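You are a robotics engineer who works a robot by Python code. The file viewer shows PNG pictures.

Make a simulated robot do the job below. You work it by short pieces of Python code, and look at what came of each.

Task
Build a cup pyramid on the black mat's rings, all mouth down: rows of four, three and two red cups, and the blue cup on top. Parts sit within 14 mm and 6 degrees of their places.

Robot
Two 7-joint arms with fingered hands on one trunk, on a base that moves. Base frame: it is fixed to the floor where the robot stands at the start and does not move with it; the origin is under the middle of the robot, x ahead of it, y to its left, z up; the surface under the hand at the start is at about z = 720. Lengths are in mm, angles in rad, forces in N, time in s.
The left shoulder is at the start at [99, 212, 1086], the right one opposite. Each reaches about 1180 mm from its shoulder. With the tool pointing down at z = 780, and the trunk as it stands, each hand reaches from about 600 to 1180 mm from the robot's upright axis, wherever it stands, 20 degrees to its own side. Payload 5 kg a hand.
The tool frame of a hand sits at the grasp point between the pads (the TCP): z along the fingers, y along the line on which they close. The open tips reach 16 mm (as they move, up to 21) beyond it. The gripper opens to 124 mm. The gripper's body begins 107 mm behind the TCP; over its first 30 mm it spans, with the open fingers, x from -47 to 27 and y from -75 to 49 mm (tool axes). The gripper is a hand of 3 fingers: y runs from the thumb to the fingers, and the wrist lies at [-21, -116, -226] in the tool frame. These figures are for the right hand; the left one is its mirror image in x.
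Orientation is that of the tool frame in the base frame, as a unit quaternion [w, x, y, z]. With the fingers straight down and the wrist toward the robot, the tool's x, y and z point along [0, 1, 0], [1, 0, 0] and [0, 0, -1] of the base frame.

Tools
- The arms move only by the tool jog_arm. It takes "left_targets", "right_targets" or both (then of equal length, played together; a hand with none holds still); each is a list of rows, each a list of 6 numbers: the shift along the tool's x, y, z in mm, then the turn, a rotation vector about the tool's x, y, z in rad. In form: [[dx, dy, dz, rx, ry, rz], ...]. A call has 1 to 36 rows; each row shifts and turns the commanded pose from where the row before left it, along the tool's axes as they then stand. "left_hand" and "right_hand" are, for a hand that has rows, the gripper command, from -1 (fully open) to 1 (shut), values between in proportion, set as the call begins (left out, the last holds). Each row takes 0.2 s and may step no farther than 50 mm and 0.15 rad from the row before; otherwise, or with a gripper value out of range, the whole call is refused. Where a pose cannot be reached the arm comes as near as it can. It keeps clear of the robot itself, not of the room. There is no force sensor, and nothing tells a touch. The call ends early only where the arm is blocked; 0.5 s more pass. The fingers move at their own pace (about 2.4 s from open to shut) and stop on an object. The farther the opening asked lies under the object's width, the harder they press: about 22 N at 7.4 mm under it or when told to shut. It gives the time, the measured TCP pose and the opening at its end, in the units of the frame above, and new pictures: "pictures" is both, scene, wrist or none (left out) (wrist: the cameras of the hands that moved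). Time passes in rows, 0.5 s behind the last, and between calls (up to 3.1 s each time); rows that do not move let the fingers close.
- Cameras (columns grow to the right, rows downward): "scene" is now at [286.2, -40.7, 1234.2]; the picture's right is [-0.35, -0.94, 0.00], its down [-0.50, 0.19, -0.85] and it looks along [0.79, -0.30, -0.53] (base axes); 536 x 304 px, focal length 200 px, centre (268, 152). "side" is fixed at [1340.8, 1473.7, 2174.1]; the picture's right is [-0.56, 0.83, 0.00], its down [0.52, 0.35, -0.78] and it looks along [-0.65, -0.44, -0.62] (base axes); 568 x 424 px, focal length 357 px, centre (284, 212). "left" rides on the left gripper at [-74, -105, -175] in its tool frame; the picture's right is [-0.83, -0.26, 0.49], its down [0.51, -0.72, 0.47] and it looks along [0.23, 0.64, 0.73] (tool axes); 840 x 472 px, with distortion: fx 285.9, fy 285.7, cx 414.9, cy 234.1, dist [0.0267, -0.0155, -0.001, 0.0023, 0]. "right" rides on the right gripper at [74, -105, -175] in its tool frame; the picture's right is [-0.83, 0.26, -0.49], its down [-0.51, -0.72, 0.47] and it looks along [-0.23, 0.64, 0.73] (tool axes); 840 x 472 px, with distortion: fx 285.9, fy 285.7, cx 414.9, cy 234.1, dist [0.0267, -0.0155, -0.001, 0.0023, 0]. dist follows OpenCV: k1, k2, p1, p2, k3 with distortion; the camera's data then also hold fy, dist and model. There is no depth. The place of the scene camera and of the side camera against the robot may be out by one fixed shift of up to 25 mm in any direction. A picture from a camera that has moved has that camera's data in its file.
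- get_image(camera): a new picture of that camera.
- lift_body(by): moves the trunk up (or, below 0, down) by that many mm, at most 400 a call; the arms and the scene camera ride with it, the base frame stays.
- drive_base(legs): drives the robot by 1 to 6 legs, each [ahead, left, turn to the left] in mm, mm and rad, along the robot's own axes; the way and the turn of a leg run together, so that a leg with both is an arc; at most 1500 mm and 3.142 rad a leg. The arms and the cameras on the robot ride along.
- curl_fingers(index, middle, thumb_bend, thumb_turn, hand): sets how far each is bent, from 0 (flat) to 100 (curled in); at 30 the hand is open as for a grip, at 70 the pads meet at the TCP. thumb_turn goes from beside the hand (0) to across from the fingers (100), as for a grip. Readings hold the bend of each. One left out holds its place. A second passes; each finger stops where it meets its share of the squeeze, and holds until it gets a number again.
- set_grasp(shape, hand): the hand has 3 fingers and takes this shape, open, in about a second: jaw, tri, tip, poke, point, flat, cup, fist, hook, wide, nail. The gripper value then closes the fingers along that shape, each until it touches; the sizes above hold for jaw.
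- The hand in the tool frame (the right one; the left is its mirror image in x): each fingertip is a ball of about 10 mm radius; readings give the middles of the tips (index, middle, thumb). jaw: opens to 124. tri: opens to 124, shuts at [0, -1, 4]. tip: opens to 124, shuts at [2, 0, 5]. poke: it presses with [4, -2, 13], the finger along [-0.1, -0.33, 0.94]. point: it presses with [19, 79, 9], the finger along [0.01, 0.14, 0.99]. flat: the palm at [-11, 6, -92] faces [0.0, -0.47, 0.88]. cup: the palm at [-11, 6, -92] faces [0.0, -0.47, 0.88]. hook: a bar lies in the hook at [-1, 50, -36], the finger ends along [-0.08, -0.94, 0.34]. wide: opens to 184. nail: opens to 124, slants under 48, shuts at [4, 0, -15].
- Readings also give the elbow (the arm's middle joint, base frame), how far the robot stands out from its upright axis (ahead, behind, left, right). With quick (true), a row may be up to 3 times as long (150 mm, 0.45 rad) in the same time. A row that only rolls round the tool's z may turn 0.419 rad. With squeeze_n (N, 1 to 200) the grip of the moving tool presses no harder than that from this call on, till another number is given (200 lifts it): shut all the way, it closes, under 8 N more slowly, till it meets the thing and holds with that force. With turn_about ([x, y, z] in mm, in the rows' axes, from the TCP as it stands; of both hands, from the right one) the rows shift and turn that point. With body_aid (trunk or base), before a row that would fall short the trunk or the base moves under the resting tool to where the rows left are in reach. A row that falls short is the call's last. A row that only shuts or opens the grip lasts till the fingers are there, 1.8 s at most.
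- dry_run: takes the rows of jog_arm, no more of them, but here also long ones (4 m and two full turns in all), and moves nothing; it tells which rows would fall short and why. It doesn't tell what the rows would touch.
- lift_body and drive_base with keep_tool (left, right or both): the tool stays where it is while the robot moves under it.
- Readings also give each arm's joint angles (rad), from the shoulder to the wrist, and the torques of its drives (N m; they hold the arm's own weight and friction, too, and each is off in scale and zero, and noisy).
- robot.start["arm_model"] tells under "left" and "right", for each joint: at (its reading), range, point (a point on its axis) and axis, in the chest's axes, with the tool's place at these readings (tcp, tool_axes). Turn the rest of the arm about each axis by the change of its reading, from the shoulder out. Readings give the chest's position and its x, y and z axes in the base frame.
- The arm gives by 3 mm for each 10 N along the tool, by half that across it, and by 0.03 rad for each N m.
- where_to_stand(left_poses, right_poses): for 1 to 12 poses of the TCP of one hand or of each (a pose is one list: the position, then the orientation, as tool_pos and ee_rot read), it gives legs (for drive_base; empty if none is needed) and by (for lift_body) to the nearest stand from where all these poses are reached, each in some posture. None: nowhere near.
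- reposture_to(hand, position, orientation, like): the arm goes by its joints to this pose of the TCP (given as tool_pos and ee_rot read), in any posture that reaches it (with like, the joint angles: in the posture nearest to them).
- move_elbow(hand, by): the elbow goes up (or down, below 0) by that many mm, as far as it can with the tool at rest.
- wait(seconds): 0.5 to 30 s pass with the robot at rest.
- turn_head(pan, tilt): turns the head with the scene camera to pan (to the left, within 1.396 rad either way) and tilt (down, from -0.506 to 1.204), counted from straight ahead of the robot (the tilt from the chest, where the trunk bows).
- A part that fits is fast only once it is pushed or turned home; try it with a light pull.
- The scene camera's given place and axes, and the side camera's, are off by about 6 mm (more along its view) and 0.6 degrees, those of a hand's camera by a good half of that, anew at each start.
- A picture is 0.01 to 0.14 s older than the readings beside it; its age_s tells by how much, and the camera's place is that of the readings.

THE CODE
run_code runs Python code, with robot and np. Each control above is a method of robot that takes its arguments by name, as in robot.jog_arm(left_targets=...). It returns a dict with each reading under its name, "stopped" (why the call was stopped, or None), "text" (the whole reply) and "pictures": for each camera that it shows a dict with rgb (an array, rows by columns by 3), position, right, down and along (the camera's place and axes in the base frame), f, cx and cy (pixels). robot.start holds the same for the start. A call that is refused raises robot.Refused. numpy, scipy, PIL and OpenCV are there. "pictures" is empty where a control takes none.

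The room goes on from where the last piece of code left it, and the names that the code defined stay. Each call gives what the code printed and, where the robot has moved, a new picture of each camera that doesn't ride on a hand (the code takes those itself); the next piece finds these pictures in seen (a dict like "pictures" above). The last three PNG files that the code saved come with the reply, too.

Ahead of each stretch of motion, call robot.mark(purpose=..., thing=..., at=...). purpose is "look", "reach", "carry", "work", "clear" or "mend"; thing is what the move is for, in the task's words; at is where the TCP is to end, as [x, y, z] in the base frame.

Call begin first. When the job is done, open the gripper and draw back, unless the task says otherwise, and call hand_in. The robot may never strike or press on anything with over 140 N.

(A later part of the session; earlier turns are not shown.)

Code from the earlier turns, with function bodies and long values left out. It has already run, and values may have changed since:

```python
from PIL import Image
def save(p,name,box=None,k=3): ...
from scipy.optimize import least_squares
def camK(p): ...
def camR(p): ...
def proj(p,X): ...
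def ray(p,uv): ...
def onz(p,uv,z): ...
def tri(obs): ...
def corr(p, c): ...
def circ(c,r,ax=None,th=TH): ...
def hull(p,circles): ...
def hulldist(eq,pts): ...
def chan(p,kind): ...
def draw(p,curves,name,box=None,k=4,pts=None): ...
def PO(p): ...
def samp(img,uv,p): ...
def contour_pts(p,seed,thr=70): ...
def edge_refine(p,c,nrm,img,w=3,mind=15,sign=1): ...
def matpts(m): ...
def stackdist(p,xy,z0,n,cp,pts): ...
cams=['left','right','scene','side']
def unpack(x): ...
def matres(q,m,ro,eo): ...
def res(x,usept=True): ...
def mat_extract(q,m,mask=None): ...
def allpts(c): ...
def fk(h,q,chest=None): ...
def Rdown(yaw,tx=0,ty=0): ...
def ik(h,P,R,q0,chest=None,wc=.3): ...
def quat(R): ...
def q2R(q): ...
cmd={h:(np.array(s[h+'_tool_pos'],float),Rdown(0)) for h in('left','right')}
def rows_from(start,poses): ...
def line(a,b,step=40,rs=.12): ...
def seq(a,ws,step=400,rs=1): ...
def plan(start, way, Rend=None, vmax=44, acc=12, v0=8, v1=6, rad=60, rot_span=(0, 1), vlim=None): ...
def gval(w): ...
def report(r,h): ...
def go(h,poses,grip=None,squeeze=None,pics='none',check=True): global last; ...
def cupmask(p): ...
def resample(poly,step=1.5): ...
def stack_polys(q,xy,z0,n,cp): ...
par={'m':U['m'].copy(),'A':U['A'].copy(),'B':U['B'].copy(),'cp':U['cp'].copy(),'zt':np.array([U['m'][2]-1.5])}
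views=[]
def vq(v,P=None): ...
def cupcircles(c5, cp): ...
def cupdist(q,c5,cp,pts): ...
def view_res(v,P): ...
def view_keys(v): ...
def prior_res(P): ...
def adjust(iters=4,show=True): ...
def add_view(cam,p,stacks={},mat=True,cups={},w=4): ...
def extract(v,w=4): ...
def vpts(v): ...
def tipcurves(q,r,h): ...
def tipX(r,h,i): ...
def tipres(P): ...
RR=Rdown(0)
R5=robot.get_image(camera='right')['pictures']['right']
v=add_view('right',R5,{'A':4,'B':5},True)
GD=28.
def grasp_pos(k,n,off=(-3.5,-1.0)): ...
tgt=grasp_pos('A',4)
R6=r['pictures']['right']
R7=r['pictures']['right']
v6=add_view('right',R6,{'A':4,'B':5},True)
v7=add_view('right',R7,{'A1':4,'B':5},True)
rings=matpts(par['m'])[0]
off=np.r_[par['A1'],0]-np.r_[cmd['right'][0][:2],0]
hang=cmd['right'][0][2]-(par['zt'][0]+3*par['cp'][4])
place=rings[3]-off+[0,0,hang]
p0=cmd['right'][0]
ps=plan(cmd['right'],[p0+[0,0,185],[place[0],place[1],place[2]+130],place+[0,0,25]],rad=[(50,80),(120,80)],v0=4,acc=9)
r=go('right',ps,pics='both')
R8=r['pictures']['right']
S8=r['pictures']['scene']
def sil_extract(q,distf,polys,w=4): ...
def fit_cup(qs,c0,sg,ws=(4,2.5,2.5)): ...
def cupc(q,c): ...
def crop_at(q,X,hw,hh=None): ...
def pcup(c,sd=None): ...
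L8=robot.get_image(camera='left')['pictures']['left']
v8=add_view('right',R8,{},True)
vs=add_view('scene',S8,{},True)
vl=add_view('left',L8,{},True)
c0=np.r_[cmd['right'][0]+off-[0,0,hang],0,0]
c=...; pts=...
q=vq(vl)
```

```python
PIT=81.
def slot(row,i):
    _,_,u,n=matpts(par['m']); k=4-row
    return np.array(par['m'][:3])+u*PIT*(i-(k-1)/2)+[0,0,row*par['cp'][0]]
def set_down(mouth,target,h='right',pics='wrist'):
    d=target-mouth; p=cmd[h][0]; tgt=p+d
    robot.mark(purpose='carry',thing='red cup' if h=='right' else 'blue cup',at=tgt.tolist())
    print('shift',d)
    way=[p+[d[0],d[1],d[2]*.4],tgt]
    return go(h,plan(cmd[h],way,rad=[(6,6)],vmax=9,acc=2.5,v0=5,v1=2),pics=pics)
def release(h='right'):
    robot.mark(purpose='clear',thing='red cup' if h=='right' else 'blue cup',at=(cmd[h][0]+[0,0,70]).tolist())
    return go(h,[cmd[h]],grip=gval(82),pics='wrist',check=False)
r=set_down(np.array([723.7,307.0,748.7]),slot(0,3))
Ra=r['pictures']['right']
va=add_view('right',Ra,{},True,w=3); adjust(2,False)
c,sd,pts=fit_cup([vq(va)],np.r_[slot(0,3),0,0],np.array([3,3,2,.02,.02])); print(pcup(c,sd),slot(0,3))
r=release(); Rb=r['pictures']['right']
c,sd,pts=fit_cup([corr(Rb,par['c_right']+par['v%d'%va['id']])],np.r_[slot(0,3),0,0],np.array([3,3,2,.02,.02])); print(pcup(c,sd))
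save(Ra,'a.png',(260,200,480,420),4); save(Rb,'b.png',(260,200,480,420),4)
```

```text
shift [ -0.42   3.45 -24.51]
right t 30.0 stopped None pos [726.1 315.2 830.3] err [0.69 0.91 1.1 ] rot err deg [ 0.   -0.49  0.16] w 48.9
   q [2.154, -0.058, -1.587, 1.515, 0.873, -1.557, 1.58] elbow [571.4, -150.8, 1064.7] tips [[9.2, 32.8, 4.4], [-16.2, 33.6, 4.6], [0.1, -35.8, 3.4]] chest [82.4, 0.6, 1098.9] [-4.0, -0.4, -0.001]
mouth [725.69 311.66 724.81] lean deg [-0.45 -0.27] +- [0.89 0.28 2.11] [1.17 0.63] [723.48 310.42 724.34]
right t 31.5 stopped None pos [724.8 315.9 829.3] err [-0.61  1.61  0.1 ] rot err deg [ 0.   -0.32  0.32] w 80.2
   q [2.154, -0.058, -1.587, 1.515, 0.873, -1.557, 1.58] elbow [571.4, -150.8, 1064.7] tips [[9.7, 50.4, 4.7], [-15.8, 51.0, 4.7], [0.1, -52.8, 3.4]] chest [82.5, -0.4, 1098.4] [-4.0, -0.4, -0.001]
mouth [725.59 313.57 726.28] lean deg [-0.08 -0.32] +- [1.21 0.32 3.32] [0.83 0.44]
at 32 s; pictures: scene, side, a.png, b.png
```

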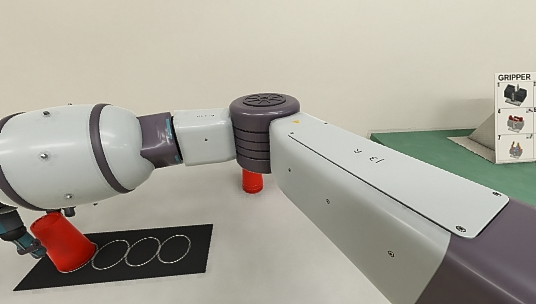

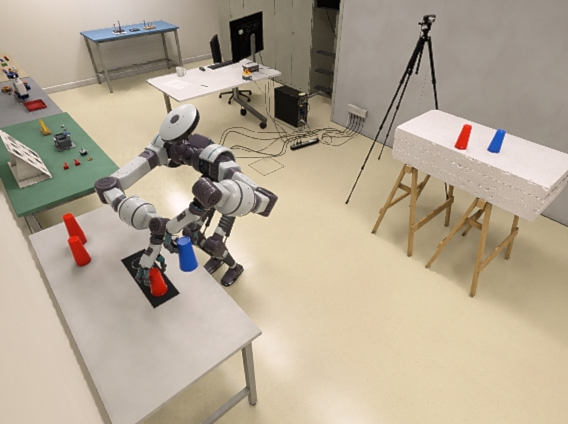

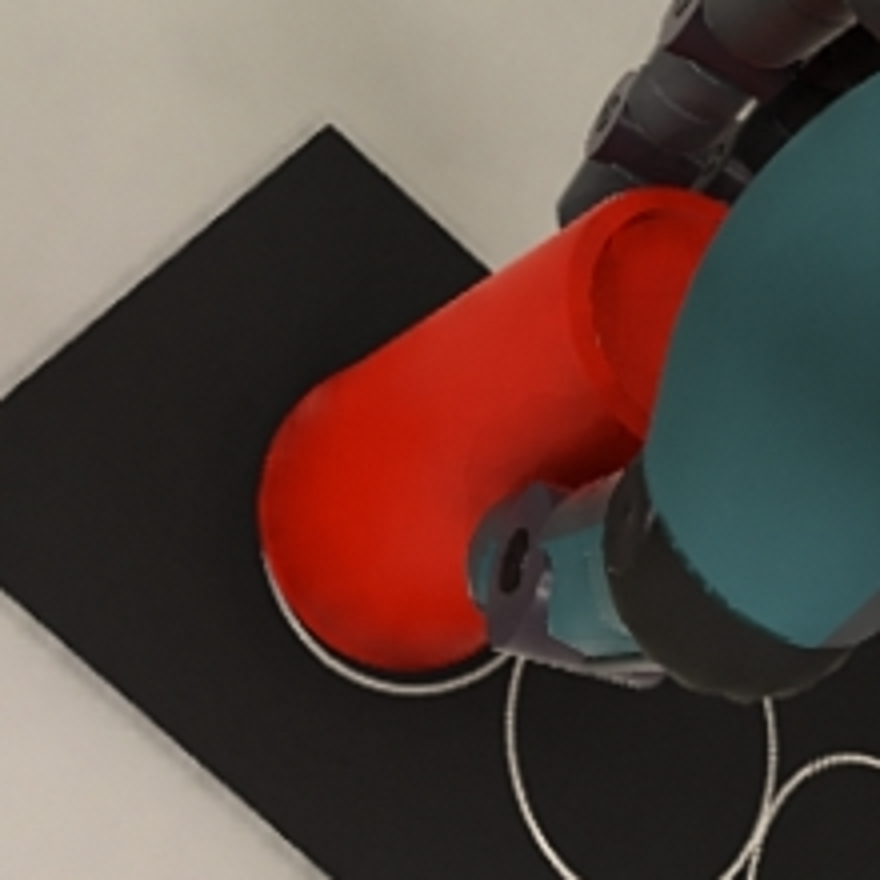

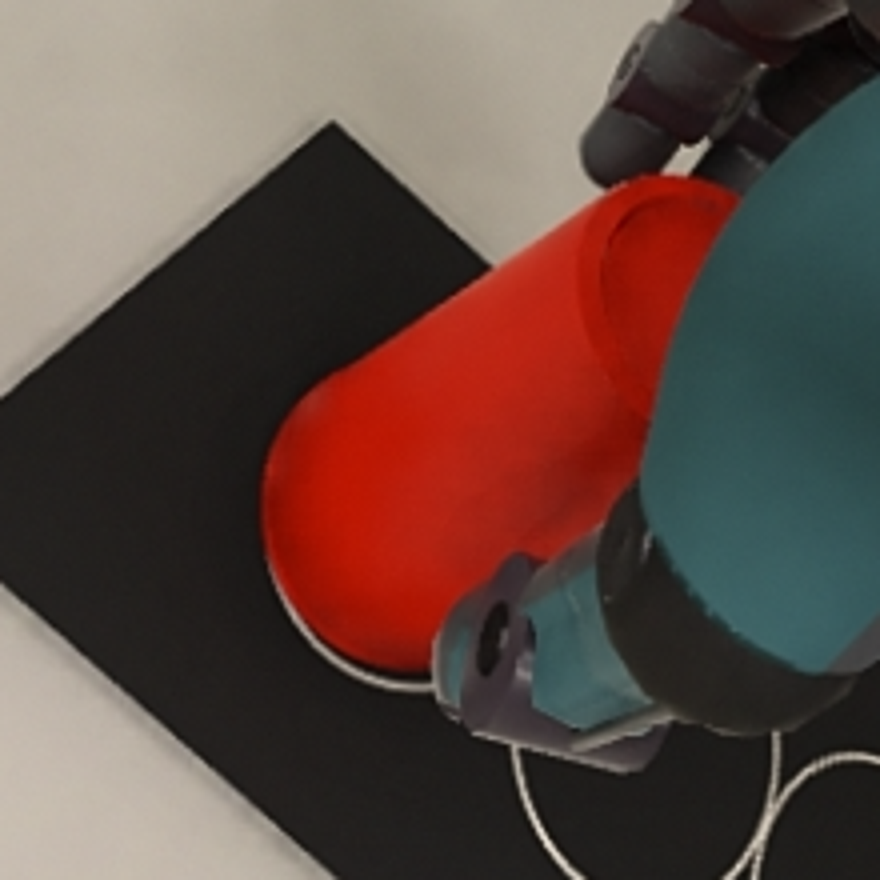

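```python
par['A2']=par['A1'].copy()
def reach_next(key,n,off=(-3.4,-3.4),via=None):
    tgt=grasp_pos(key,n,off); p0=cmd['right'][0]
    robot.mark(purpose='reach',thing='red cup',at=tgt.tolist())
    way=[p0+[0,0,125]]+(via or [])+[tgt+[0,0,115]]+[tgt]
    rad=[(70,80)]+[(80,80)]*len(via or [])+[(90,58)]
    ps=plan(cmd['right'],way,rad=rad,acc=10,v0=8,v1=5); print(len(ps))
    return go('right',ps,pics='both')
def grip():
    return go('right',[cmd['right']],grip=1.0,squeeze=8,pics='wrist',check=False)
def fit_stack(p,key,n,cam='right'):
    q=corr(p,par['c_'+cam]); xy=par[key].copy()
    for w in(5,3):
        pts=sil_extract(q,lambda c:stackdist(q,xy,par['zt'][0],n,par['cp'],c),stack_polys(q,xy,par['zt'][0],n,par['cp']),w)
        so=least_squares(lambda x:stackdist(q,x,par['zt'][0],n,par['cp'],pts),xy,loss='cauchy'); xy=so.x
    return xy,len(pts),np.median(abs(so.fun))
r=reach_next('A2',3); Rc=r['pictures']['right']; Sc=r['pictures']['scene']
xy,npt,md=fit_stack(Rc,'A2',3); print(xy,npt,md,'expected',par['A2'])
Lc=robot.get_image(camera='left')['pictures']['left']
par['c03']=np.array([725.5,311.7])
vv=[add_view('scene',Sc,{},True,{'c03':0}),add_view('left',Lc,{},True,{'c03':0})]; adjust(2,False); [extract(v,2.5) for v in vv]; adjust(2,False); print(par['c03'],slot(0,3))
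if np.linalg.norm(xy-par['A2'])<4 and md<.6:
    r=grip(); Rd=r['pictures']['right']; xy2,npt,md=fit_stack(Rd,'A2',3); print(xy2,npt,md); par['A2']=xy2
    save(Rd,'b.png',(240,150,560,450),3)
save(Rc,'a.png',(240,150,560,450),3)
```

```text
19
right t 35.8 stopped None pos [ 823.9 -182.3  859. ] err [ 1.47 -0.51  0.15] rot err deg [0.16 0.   0.16] w 80.2
   q [2.149, 0.867, -1.497, 1.861, 0.993, -1.265, 1.063] elbow [436.4, -557.2, 1066.7] tips [[9.7, 50.4, 4.7], [-15.8, 51.0, 4.7], [0.1, -52.8, 3.4]] chest [82.4, 0.4, 1095.8] [-4.0, -0.4, -0.001]
[ 820.22 -184.7 ] 124 0.17195946493069414 expected [ 819.03 -185.19]
[725.41 311.85] [723.59 310.5  724.11]
right t 37.9 stopped None pos [ 824.  -182.1  859.1] err [ 1.57 -0.31  0.25] rot err deg [0.16 0.   0.16] w 49.0
   q [2.149, 0.867, -1.497, 1.861, 0.993, -1.265, 1.063] elbow [436.4, -557.2, 1066.7] tips [[8.9, 32.9, 4.8], [-16.3, 32.8, 4.8], [0.0, -36.7, 3.9]] chest [82.5, 0.4, 1095.8] [-4.0, -0.4, -0.001]
[ 821.69 -184.98] 113 0.21857914993830718
at 38 s; pictures: scene, side, b.png, a.png
```

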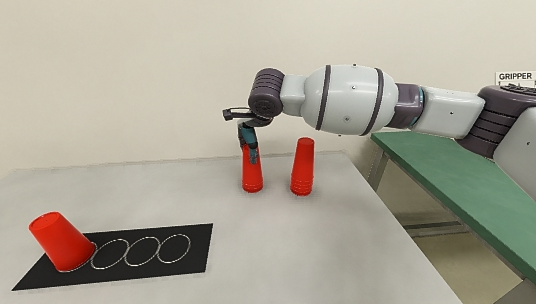

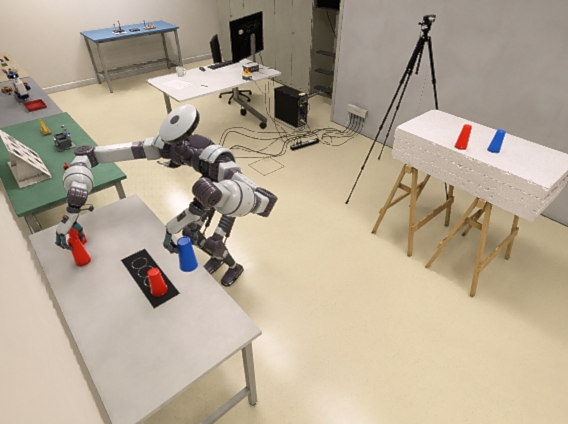

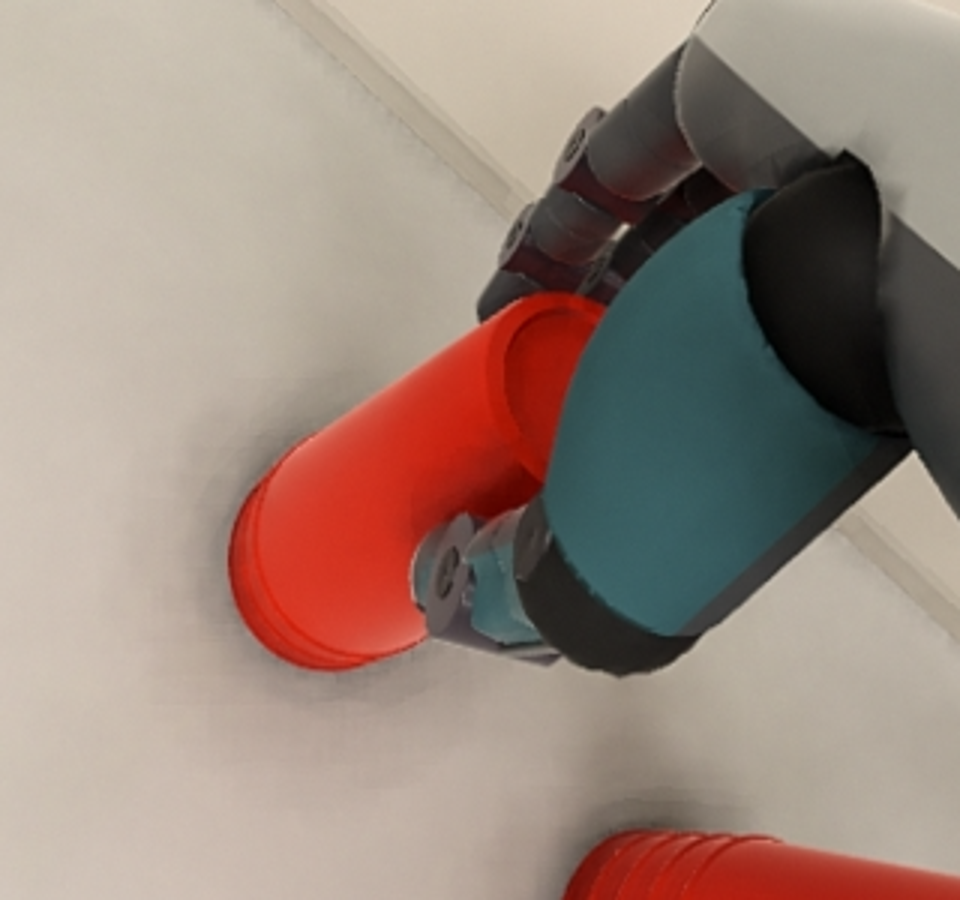

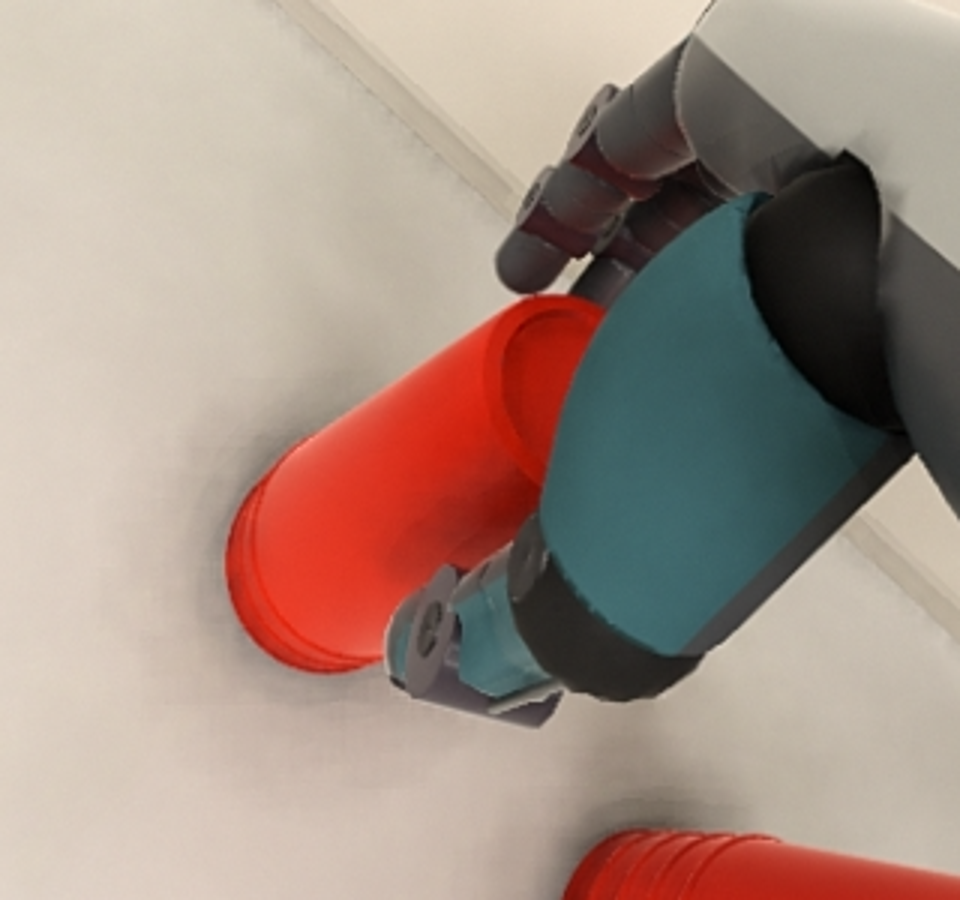

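```python
placed={'c03':0}
OFF=np.array([-2.8,-3.3,0])
def carry(target,n,hover=25,side=3,lift=185,over=110,rad=[(50,80),(120,75)],via=None):
    global hang,hov
    _,_,u,_=matpts(par['m'])
    p0=cmd['right'][0]; hang=p0[2]-(par['zt'][0]+(n-1)*par['cp'][4])
    place=target-OFF+[0,0,hang]; hov=place+[0,0,hover]-u*side
    robot.mark(purpose='carry',thing='red cup',at=place.tolist())
    ps=plan(cmd['right'],[p0+[0,0,lift]]+(via or [])+[hov+[0,0,over]-u*side*2,hov],rad=rad,v0=4,acc=9); print(len(ps))
    return go('right',ps,pics='both')
def measure(r,h='right',use=('right','scene','left'),cups=None):
    pics=dict(r['pictures'])
    for c in use:
        if c not in pics: pics[c]=robot.get_image(camera=c)['pictures'][c]
    vv=[add_view(c,pics[c],{},True,dict(placed) if cups is None else cups.get(c,{}),w=3.5) for c in use]
    adjust(2,False); [extract(v,2.5) for v in vv]; adjust(2,False)
    c0=np.r_[cmd[h][0]+OFF-[0,0,hang],0,0]; qs=[vq(v) for v in vv]
    c,sd,pts=fit_cup(qs[:1],c0,np.array([3,3,1.,.015,.015])); print('expected',c0[:3],'\nhand cam',pcup(c,sd))
    c,sd,pts=fit_cup(qs,c0,np.array([3,3,1.,.015,.015])); print('all',pcup(c,sd),[len(p) for p in pts],[len(vpts(v)) for v in vv])
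    print({k:par[k] for k in placed},'H',par['cp'][0],'matz',par['m'][2])
    ims=[]
    for q,v,p in zip(qs,vv,pts):
        cur=cupc(q,c)
        for k,row in placed.items(): cur+=cupc(q,[*par[k],par['m'][2]+row*par['cp'][0],0,0])[2:]
        hw=125 if v['cam']==h else 78
        ims.append(draw(q,cur,None,crop_at(q,c[:3]+[0,0,30],hw),4 if v['cam']==h else 6,np.vstack([p,vpts(v)])))
    for im,nm in zip(ims,('a.png','b.png','c.png')): Image.fromarray(im).save(nm)
    return c
r=carry(slot(0,2),3)
c=measure(r); print('slot',slot(0,2))
```

```text
20
right t 42.5 stopped None pos [702.9 232.7 853.1] err [-1.14 -0.13 -0.95] rot err deg [0.16 0.   0.16] w 48.2
   q [2.211, 0.117, -1.6, 1.751, 0.93, -1.581, 1.637] elbow [575.4, -232.7, 1093.5] tips [[9.0, 31.6, 5.1], [-16.3, 32.8, 4.8], [0.0, -36.7, 3.9]] chest [82.3, 0.9, 1100.2] [-4.0, -0.4, -0.001]
expected [701.24 229.53 749.11] 
hand cam mouth [699.61 229.33 751.08] lean deg [ 0.02 -0.34] +- [0.38 0.27 1.37] [0.76 0.45]
all mouth [700.62 228.46 746.97] lean deg [-0.62  0.42] +- [0.2  0.17 0.59] [0.24 0.14] [89, 35, 39] [297, 246, 203]
{'c03': array([725.24, 311.6 ])} H 133.7852237214379 matz 724.1431073359864
slot [702.2  232.52 724.14]
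at 42 s; pictures: scene, side, a.png, b.png, c.png
```

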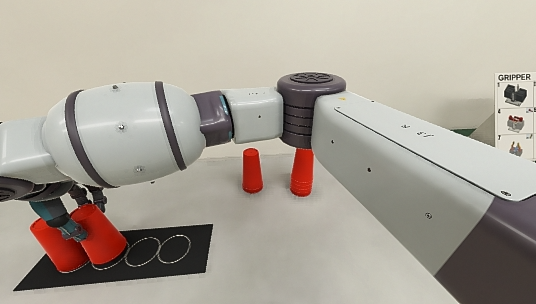

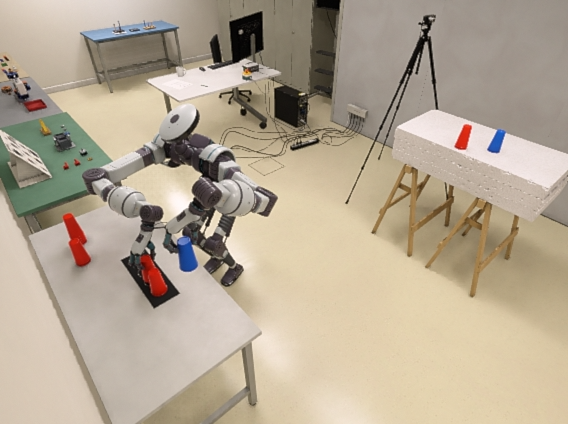

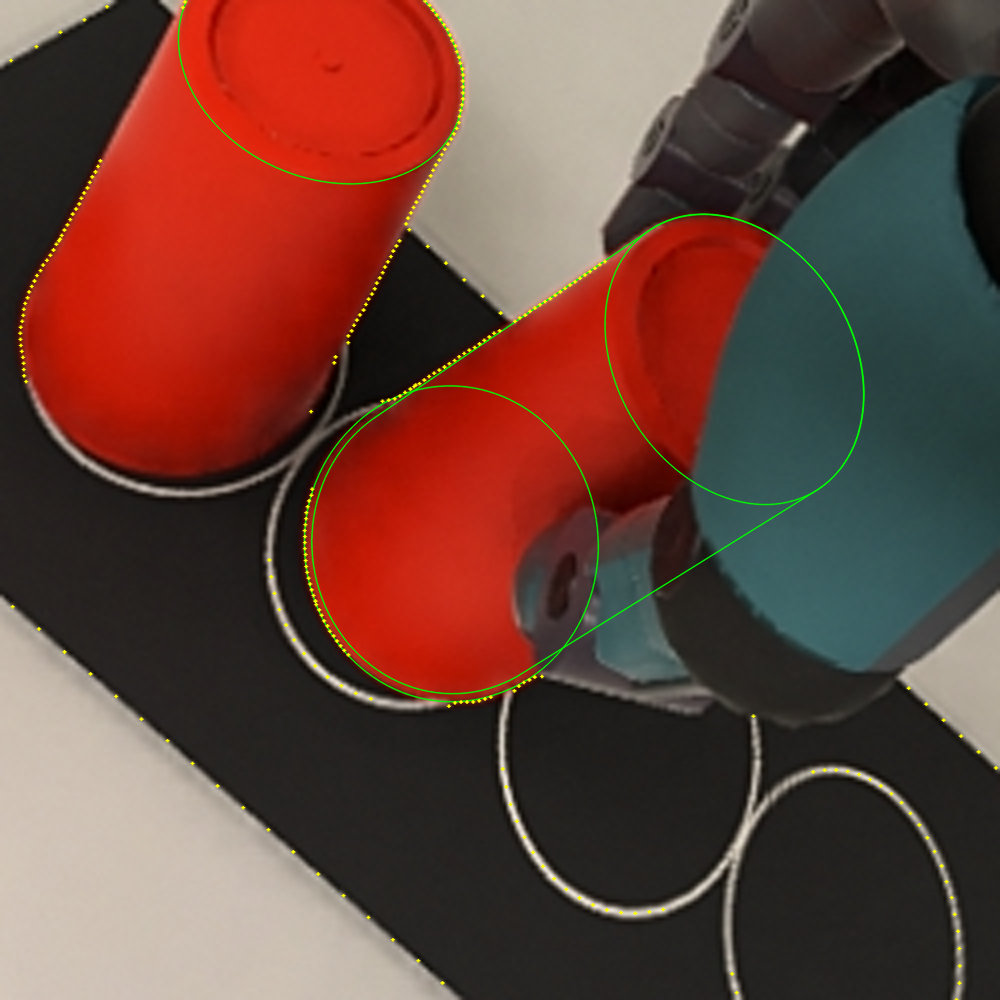

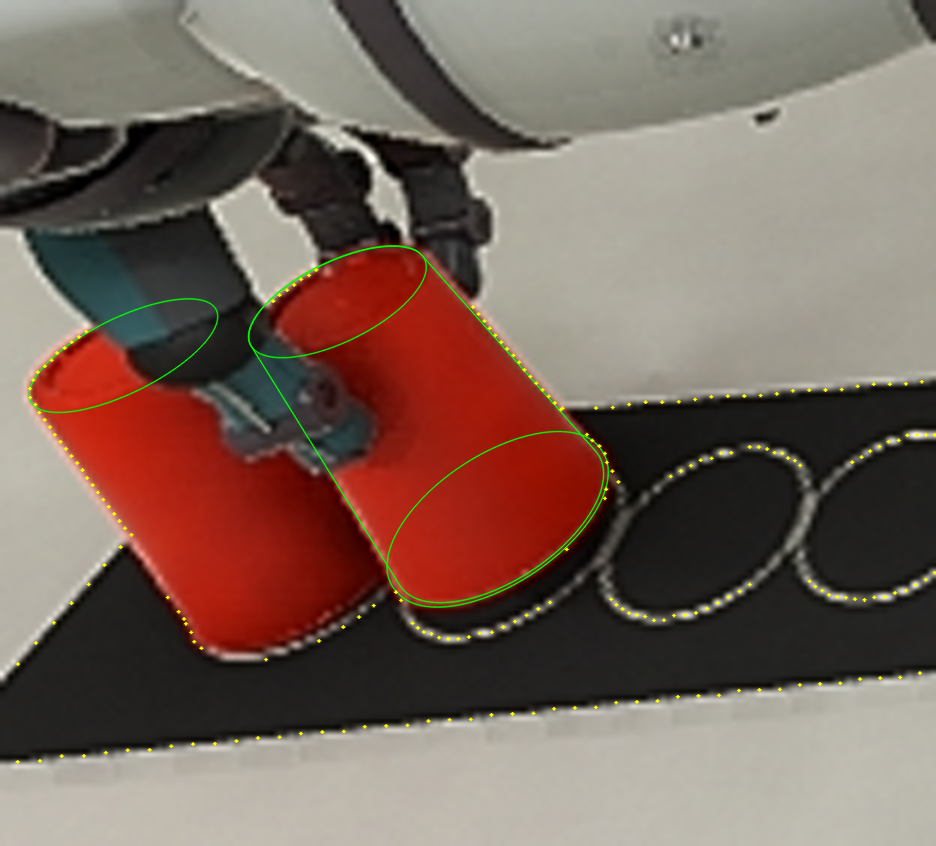

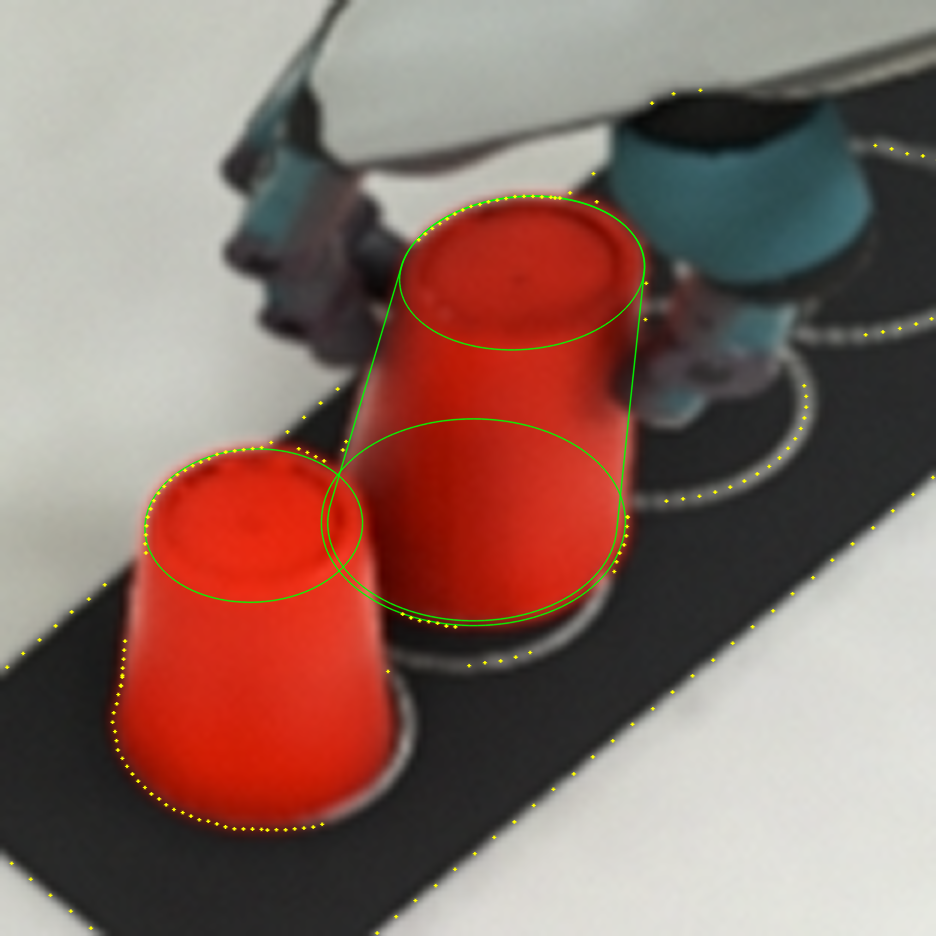

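```python
GAM=2.2
_er=edge_refine
def edge_refine(p,c,nrm,img,w=3,mind=15,sign=1):
    if len(c)==0: return np.zeros((0,2))
    ds=np.arange(-w,w+.01,.25); uv=c[:,None,:]+ds[None,:,None]*nrm[:,None,:]
    if 'lin%s'%GAM not in p.setdefault('cache',{}): p['cache']['lin%s'%GAM]=255*((p['rgb']/255.)**GAM)@[.299,.587,.114]
    pr=samp(img,uv,p); pl=samp(p['cache']['lin%s'%GAM],uv,p)
    g0=sign*(pr[:,4:]-pr[:,:-4]); g=sign*(pl[:,4:]-pl[:,:-4]); dm=ds[2:-2]; out=[]
    for i in range(len(c)):
        j=g[i].argmax()
        if g0[i].max()<mind or j==0 or j==len(dm)-1 or g[i,j]<=0: continue
        wgt=np.clip(g[i]-.5*g[i,j],0,None)*(abs(dm-dm[j])<1.3)
        out.append(c[i]+nrm[i]*(wgt@dm/wgt.sum()))
    return np.array(out).reshape(-1,2)
views[0]['spec']=({'A':4},True,{}); views[1]['spec']=({'A':4,'B':6},True,{}); views[2]['spec']=({'A':4,'B':6},True,{}); views[3]['spec']=({},True,{})
for GAM in (1.0,2.2):
    for v in views: extract(v,3 if v['cam'] in('left','right') else 2.5)
    adjust(2,False)
    allr={cc:np.concatenate([view_res(v,par)[6:] for v in views if v['cam']==cc]) for cc in cams}
    print(GAM,{k:round(float(np.mean(np.minimum(abs(x),1))),3) for k,x in allr.items()},par['cp'],par['m'],par['zt'],par['c03'])
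    qs=[vq(v) for v in views[-3:]]; c0=np.r_[cmd['right'][0]+OFF-[0,0,hang],0,0]
    for qq in(qs[:1],qs[:2],qs): print('   ',pcup(*fit_cup(qq,c0,np.array([3,3,1.,.015,.015]))[:2]))
```

```text
1.0 {'left': 0.194, 'right': 0.187, 'scene': 0.199, 'side': 0.144} [133.78  25.17  36.41  38.17  15.07] [691.45 193.48 724.16   0.27  79.11  38.78 419.94 139.84] [722.99] [725.28 311.58]
    mouth [699.71 229.29 750.91] lean deg [ 0.03 -0.32] +- [0.38 0.28 1.37] [0.76 0.45]
    mouth [700.66 228.56 747.  ] lean deg [0.01 0.06] +- [0.3  0.21 0.9 ] [0.32 0.21]
    mouth [700.66 228.45 747.01] lean deg [-0.62  0.43] +- [0.2  0.17 0.59] [0.24 0.14]
2.2 {'left': 0.162, 'right': 0.181, 'scene': 0.195, 'side': 0.122} [134.03  25.36  36.62  38.24  15.28] [691.64 193.66 724.15   0.27  79.14  38.83 420.95 140.82] [722.2] [725.45 311.57]
    mouth [700.63 228.61 748.67] lean deg [-0.16 -0.05] +- [0.29 0.21 0.95] [0.75 0.43]
    mouth [701.13 228.28 746.69] lean deg [-0.34  0.2 ] +- [0.23 0.17 0.67] [0.32 0.2 ]
    mouth [701.21 228.24 746.65] lean deg [-0.72  0.39] +- [0.16 0.14 0.45] [0.19 0.13]
at 42 s; pictures: none, as the robot has not moved
```

```python
def put(mouth,target,key,row):
    r=set_down(np.array(mouth),target)
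    r=release(); par[key]=np.array(target[:2]); placed[key]=row
    return r
def pick(key,n,via=None):
    r=reach_next(key,n,off=(-3.3,-2.8),via=via); Rc=r['pictures']['right']; Sc=r['pictures']['scene']
    xy,npt,md=fit_stack(Rc,key,n); print('stack',xy,npt,md,'expected',par[key])
    Lc=robot.get_image(camera='left')['pictures']['left']
    vv=[add_view('scene',Sc,{},True,dict(placed)),add_view('left',Lc,{},True,dict(placed))]; adjust(2,False); [extract(v,2.5) for v in vv]; adjust(2,False)
    print({k:(par[k],par[k]-slot(int(k[1]),int(k[2]))[:2]) for k in placed})
    if np.linalg.norm(xy-par[key])<4 and md<.6:
        r=grip(); Rd=r['pictures']['right']; xy2,npt,md=fit_stack(Rd,key,n); print('stack after grip',xy2,npt,md); par[key]=xy2
        save(Rd,'b.png',(240,150,560,450),2)
    else: print('NOT GRIPPED'); save(Rc,'b.png',(240,150,560,450),3)
    save(Lc,'c.png',(480,0,840,340),3)
r=put([701.0,228.5,747.2],slot(0,2),'c02',0); save(r['pictures']['right'],'a.png',(200,150,520,450),3)
pick('A2',2)
```

```text
shift [  1.45   4.19 -23.05]
right t 43.7 stopped None pos [704.9 238.2 833. ] err [-0.59  1.18  2.  ] rot err deg [0.16 0.   0.16] w 48.2
   q [2.182, 0.106, -1.618, 1.731, 0.899, -1.564, 1.641] elbow [580.7, -228.5, 1079.4] tips [[9.0, 31.6, 5.1], [-16.3, 32.8, 4.8], [0.0, -36.7, 3.9]] chest [82.0, 0.9, 1100.2] [-4.0, -0.4, -0.001]
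right t 45.3 stopped None pos [704.9 238.1 832.6] err [-0.59  1.08  1.6 ] rot err deg [0.16 0.   0.16] w 81.0
   q [2.18, 0.106, -1.618, 1.731, 0.899, -1.564, 1.641] elbow [577.8, -226.5, 1080.0] tips [[9.1, 50.0, 4.6], [-15.6, 51.3, 5.4], [-0.3, -52.3, 3.8]] chest [82.0, 0.9, 1100.1] [-4.0, -0.4, -0.001]
18
right t 49.4 stopped None pos [ 825.1 -181.8  845. ] err [ 0.61 -0.12  1.49] rot err deg [0.16 0.   0.16] w 81.1
   q [2.15, 0.864, -1.536, 1.852, 0.979, -1.232, 1.08] elbow [436.9, -551.8, 1068.8] tips [[9.1, 50.0, 4.6], [-15.6, 51.3, 5.4], [-0.3, -52.3, 3.8]] chest [82.8, 0.8, 1096.6] [-4.0, -0.4, -0.001]
stack [ 820.8  -185.31] 104 0.11567996025894445 expected [ 821.69 -184.98]
{'c03': (array([725.55, 311.54]), array([1.32, 0.74])), 'c02': (array([702.86, 234.5 ]), array([0.26, 1.76]))}
right t 51.4 stopped None pos [ 825.  -181.7  845. ] err [ 0.51 -0.02  1.49] rot err deg [0.16 0.   0.16] w 48.9
   q [2.15, 0.864, -1.536, 1.852, 0.979, -1.234, 1.08] elbow [436.9, -551.8, 1068.8] tips [[8.8, 32.0, 5.0], [-14.7, 33.0, 4.9], [-0.1, -37.1, 3.3]] chest [82.9, 0.8, 1096.5] [-4.0, -0.4, -0.001]
stack after grip [ 822.9  -185.77] 111 0.10935121387620939
at 51 s; pictures: scene, side, a.png, b.png, c.png
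```

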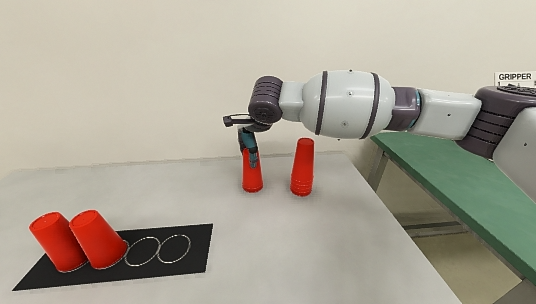

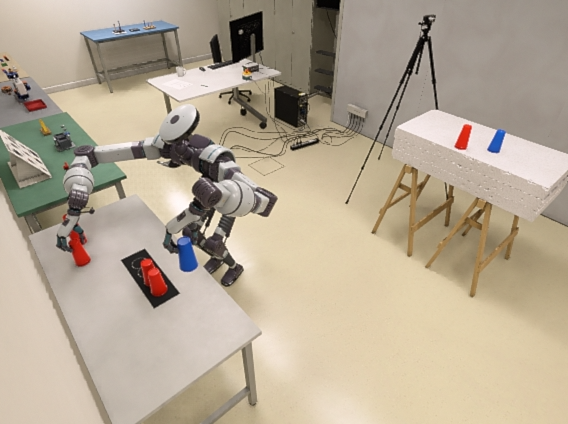

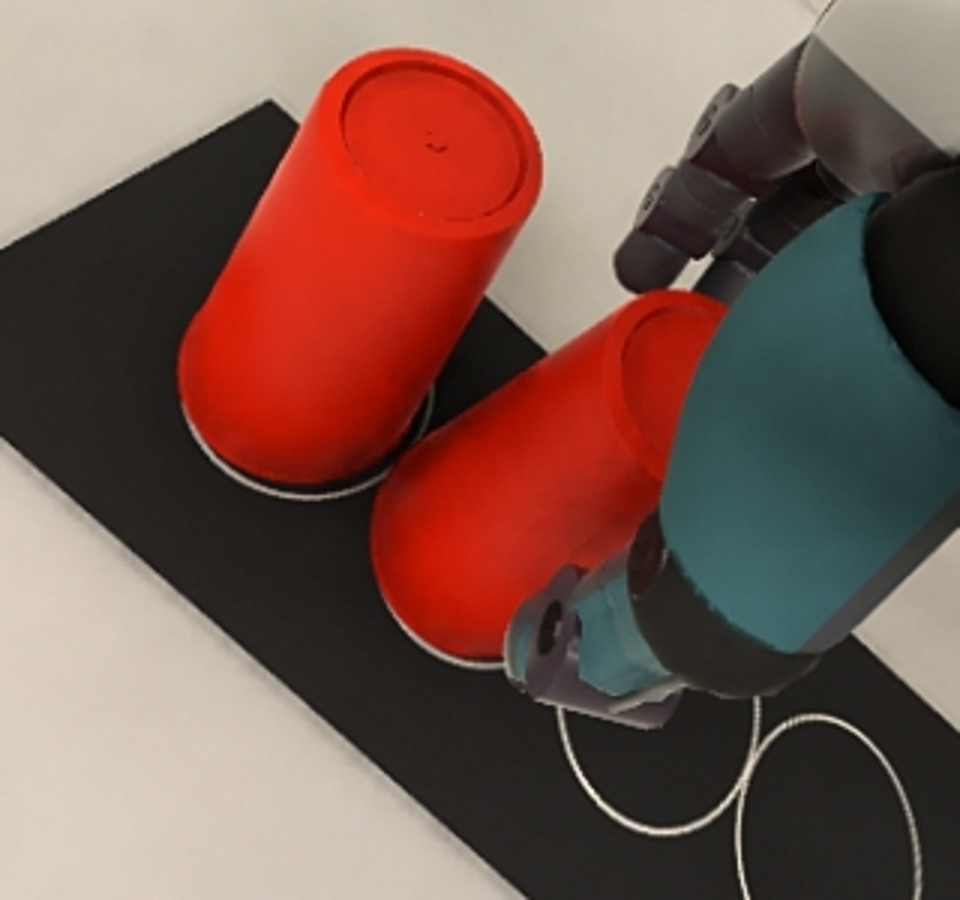

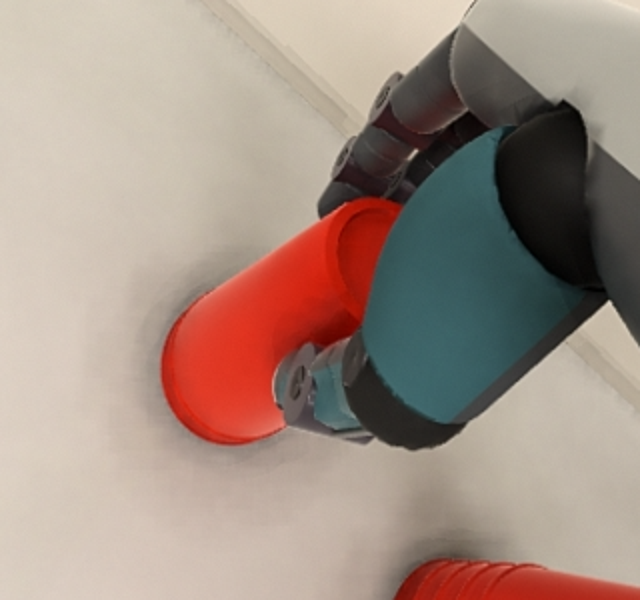

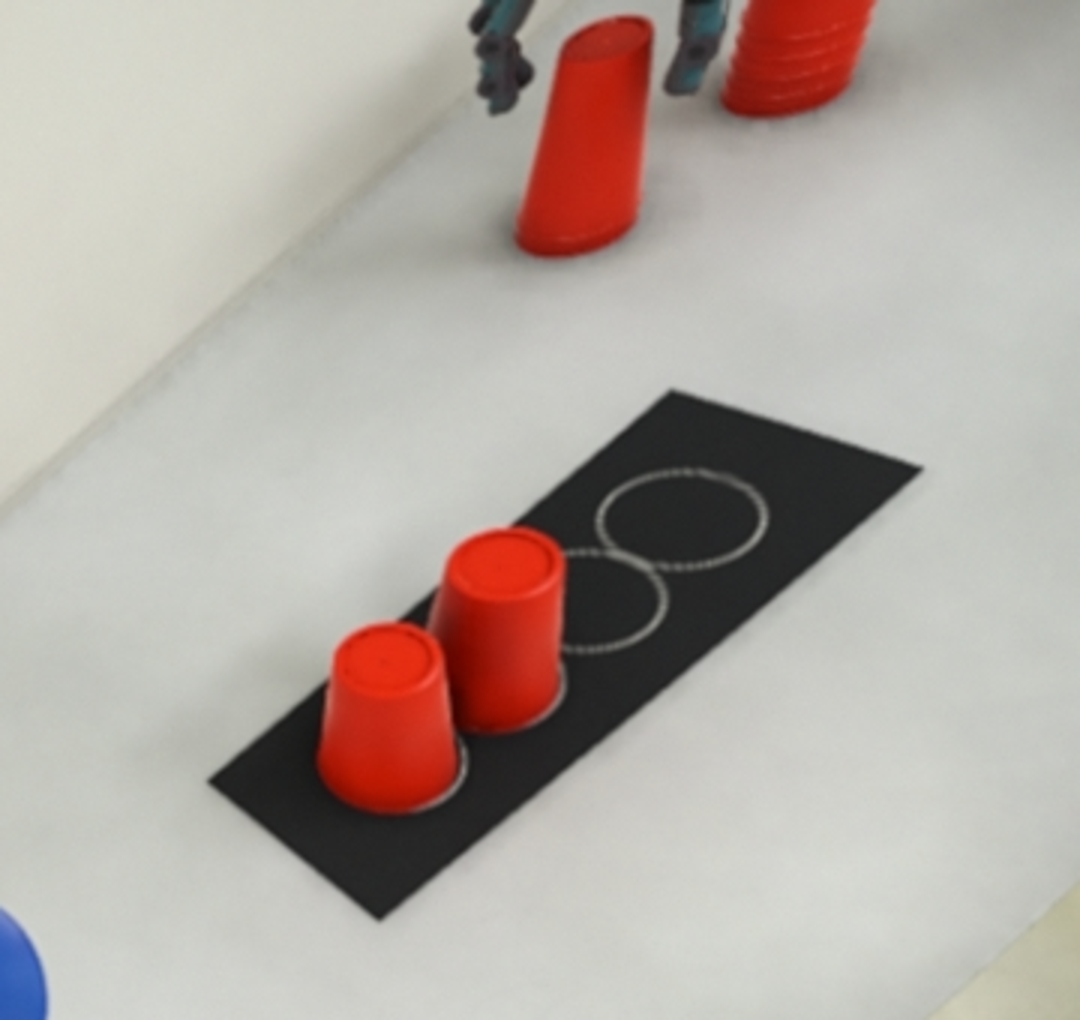

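```python
OFF=np.array([-2.2,-3.5,0])
r=carry(slot(0,1),2)
c=measure(r); print('slot',slot(0,1))
```

```text
18
right t 55.5 stopped None pos [682.7 156.1 853.8] err [ 0.31  0.81 -1.38] rot err deg [0.08 0.08 0.08] w 47.7
   q [2.217, 0.278, -1.606, 1.93, 0.934, -1.592, 1.655] elbow [570.1, -305.0, 1095.6] tips [[7.6, 31.0, 4.8], [-14.9, 32.0, 5.0], [-0.1, -37.1, 3.3]] chest [82.5, 0.6, 1100.1] [-4.0, -0.4, -0.001]
expected [680.19 151.79 749.  ] 
hand cam mouth [680.9  151.24 747.87] lean deg [-0.11 -0.13] +- [0.37 0.26 1.36] [0.74 0.43]
all mouth [681.17 151.07 747.17] lean deg [-0.65  0.25] +- [0.15 0.13 0.36] [0.13 0.12] [97, 35, 55] [453, 258, 247]
{'c03': array([725.61, 311.58]), 'c02': array([702.99, 234.51])} H 134.32601587199838 matz 723.9079846257877
slot [681.25 154.71 723.91]
at 55 s; pictures: scene, side, a.png, b.png, c.png
```

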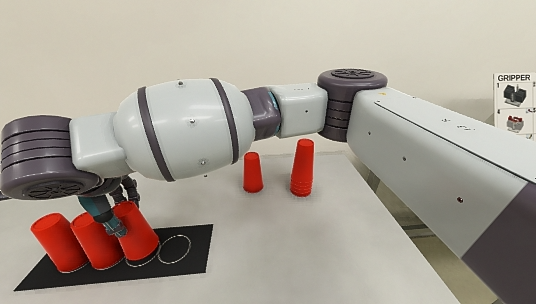

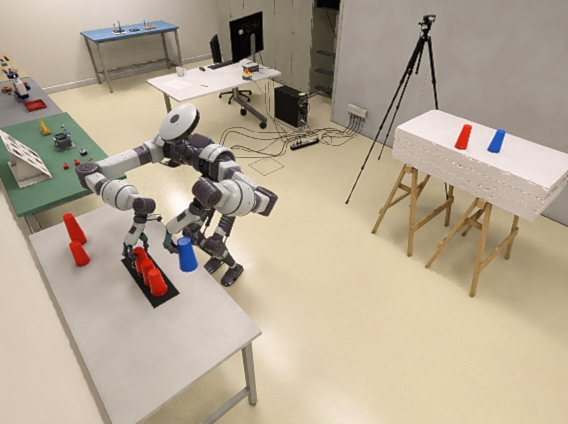

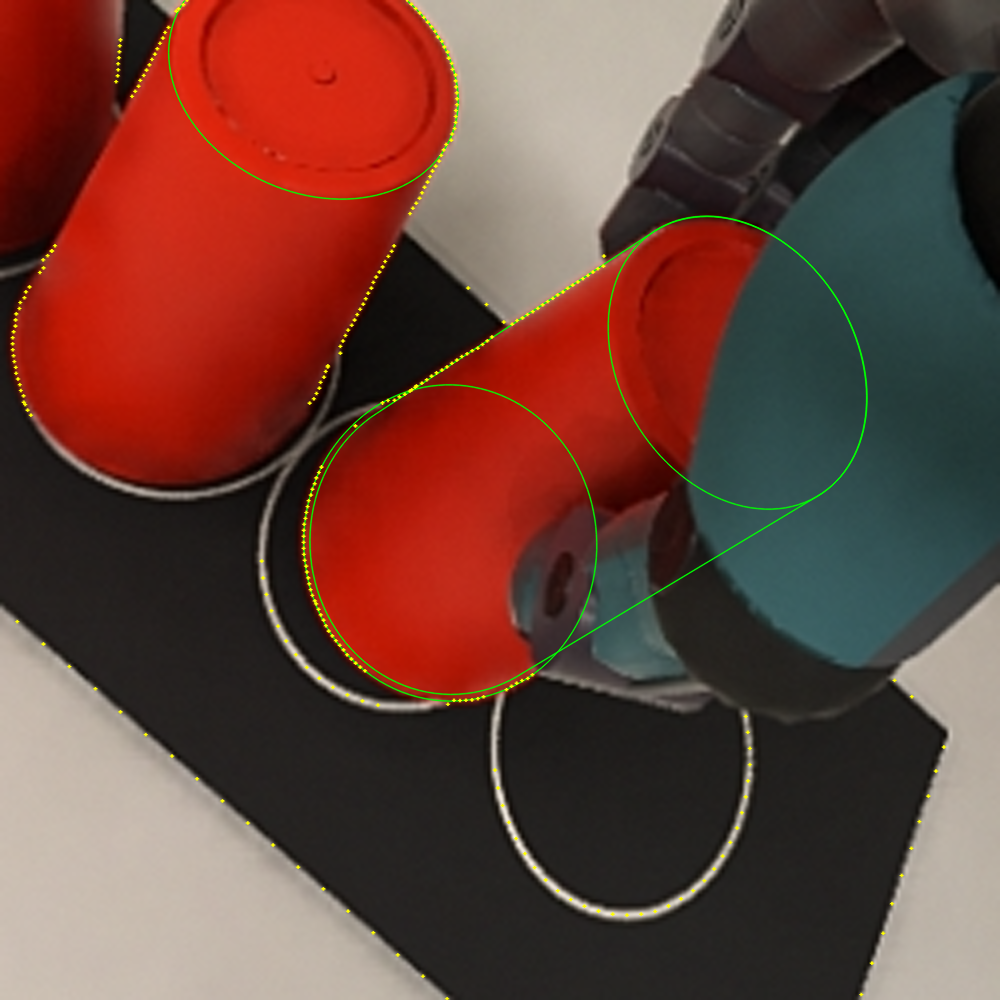

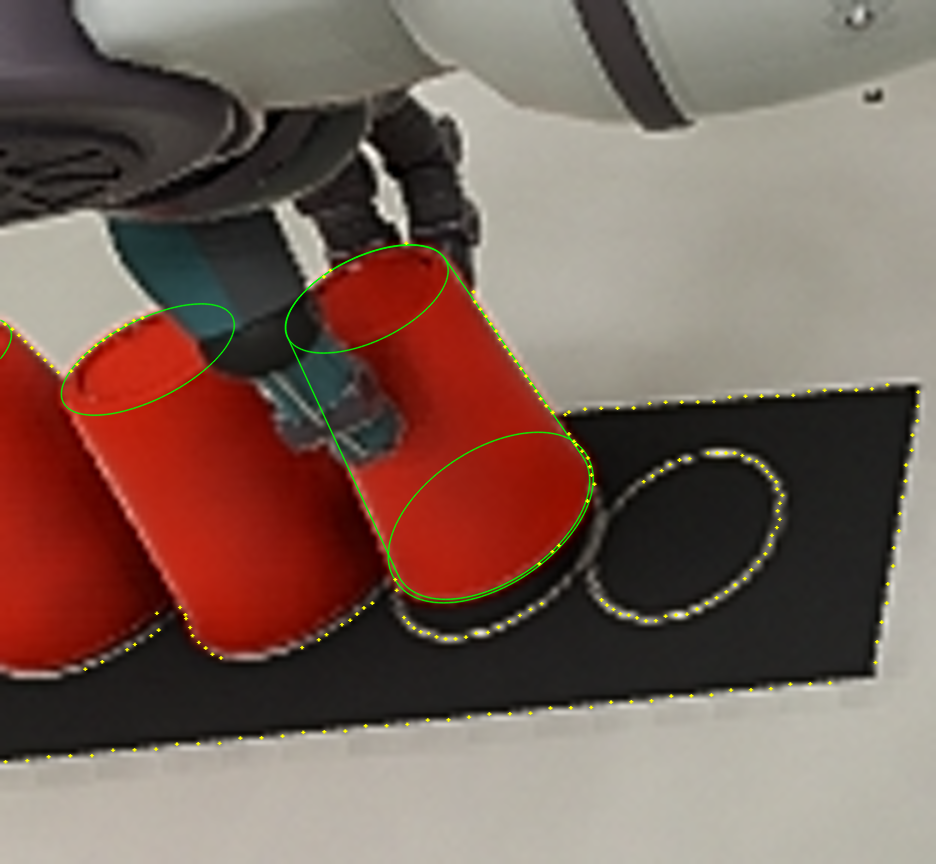

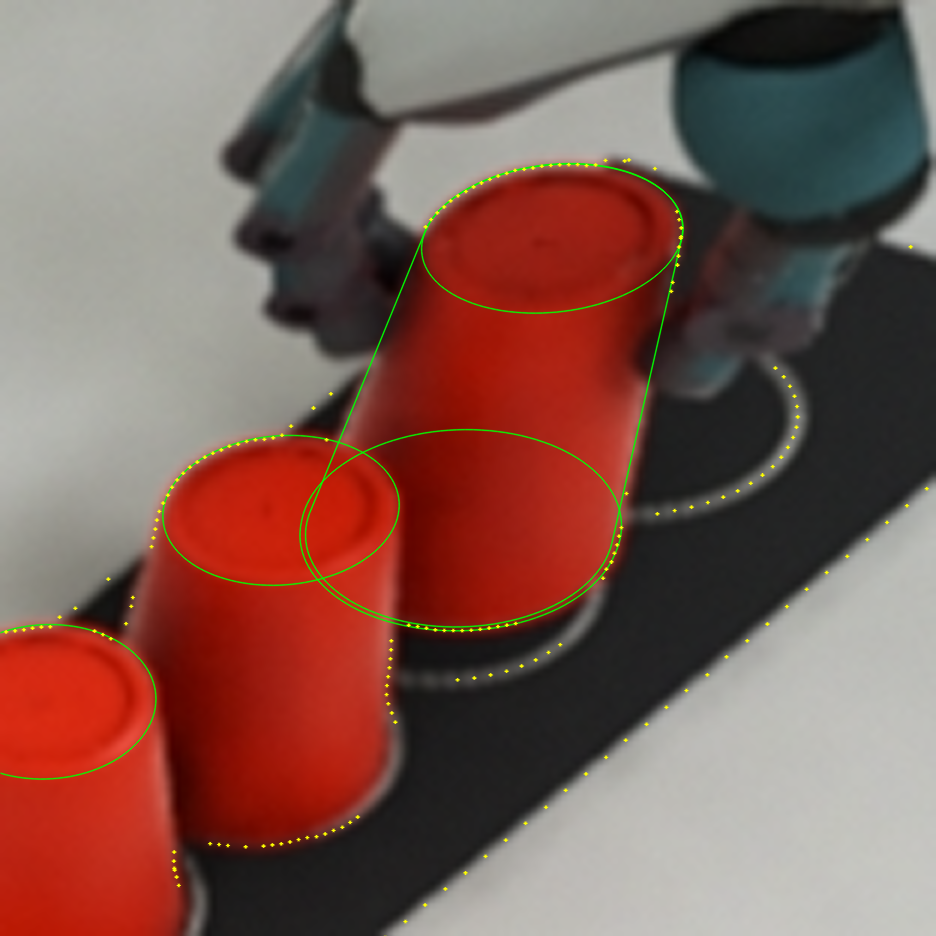

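```python
def put(mouth,target,key,row):
    global Pa,Pb
    r=set_down(np.array(mouth),target); Pa=r['pictures']['right']
    r=release(); par[key]=np.array(target[:2]); placed[key]=row; Pb=r['pictures']['right']
    a=np.hstack([draw(p,[],None,(280,200,460,400),4) for p in(Pa,Pb)]); Image.fromarray(a).save('a.png')
    return r
r=put([681.1,151.1,747.3],slot(0,1),'c01',0)
pick('A2',1)
```

```text
shift [  0.15   3.61 -23.39]
right t 56.9 stopped None pos [683.  159.6 831.9] err [0.47 0.7  0.12] rot err deg [0.08 0.08 0.08] w 47.7
   q [2.185, 0.269, -1.623, 1.922, 0.897, -1.581, 1.663] elbow [568.3, -302.7, 1081.5] tips [[7.6, 31.0, 4.8], [-14.9, 32.0, 5.0], [-0.1, -37.1, 3.3]] chest [82.3, 0.7, 1100.1] [-4.0, -0.4, -0.001]
right t 58.5 stopped None pos [683.  159.5 831.6] err [ 0.47  0.6  -0.18] rot err deg [0.08 0.08 0.08] w 83.5
   q [2.185, 0.269, -1.623, 1.922, 0.895, -1.58, 1.663] elbow [570.4, -304.3, 1081.7] tips [[8.2, 50.2, 5.3], [-16.2, 51.0, 4.9], [0.1, -53.2, 4.4]] chest [82.3, 0.6, 1100.1] [-4.0, -0.4, -0.001]
16
right t 62.2 stopped None pos [ 823.9 -181.2  826.7] err [-1.8   1.27 -1.5 ] rot err deg [0.08 0.08 0.08] w 84.2
   q [2.14, 0.862, -1.566, 1.85, 0.956, -1.21, 1.1] elbow [437.3, -551.7, 1065.4] tips [[9.1, 50.7, 4.9], [-16.2, 51.0, 4.9], [0.1, -53.2, 4.4]] chest [81.9, 1.1, 1099.2] [-4.0, -0.4, -0.001]
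stack [ 823.28 -187.87] 98 0.12301810445422134 expected [ 822.9  -185.77]
{'c03': (array([725.75, 311.63]), array([1.07, 0.71])), 'c02': (array([703.1 , 234.57]), array([0.06, 1.71])), 'c01': (array([680.58, 154.29]), array([-0.82, -0.51]))}
right t 64.1 stopped None pos [ 823.8 -181.1  827.1] err [-1.9   1.37 -1.1 ] rot err deg [0.08 0.08 0.08] w 49.3
   q [2.14, 0.862, -1.566, 1.852, 0.955, -1.21, 1.101] elbow [437.3, -551.7, 1065.4] tips [[8.4, 28.2, 5.0], [-15.9, 31.2, 4.4], [0.4, -41.7, 3.4]] chest [82.1, 1.1, 1099.1] [-4.0, -0.4, -0.001]
stack after grip [ 817.03 -187.91] 108 0.16945049034993076
at 64 s; pictures: scene, side, a.png, b.png, c.png
```

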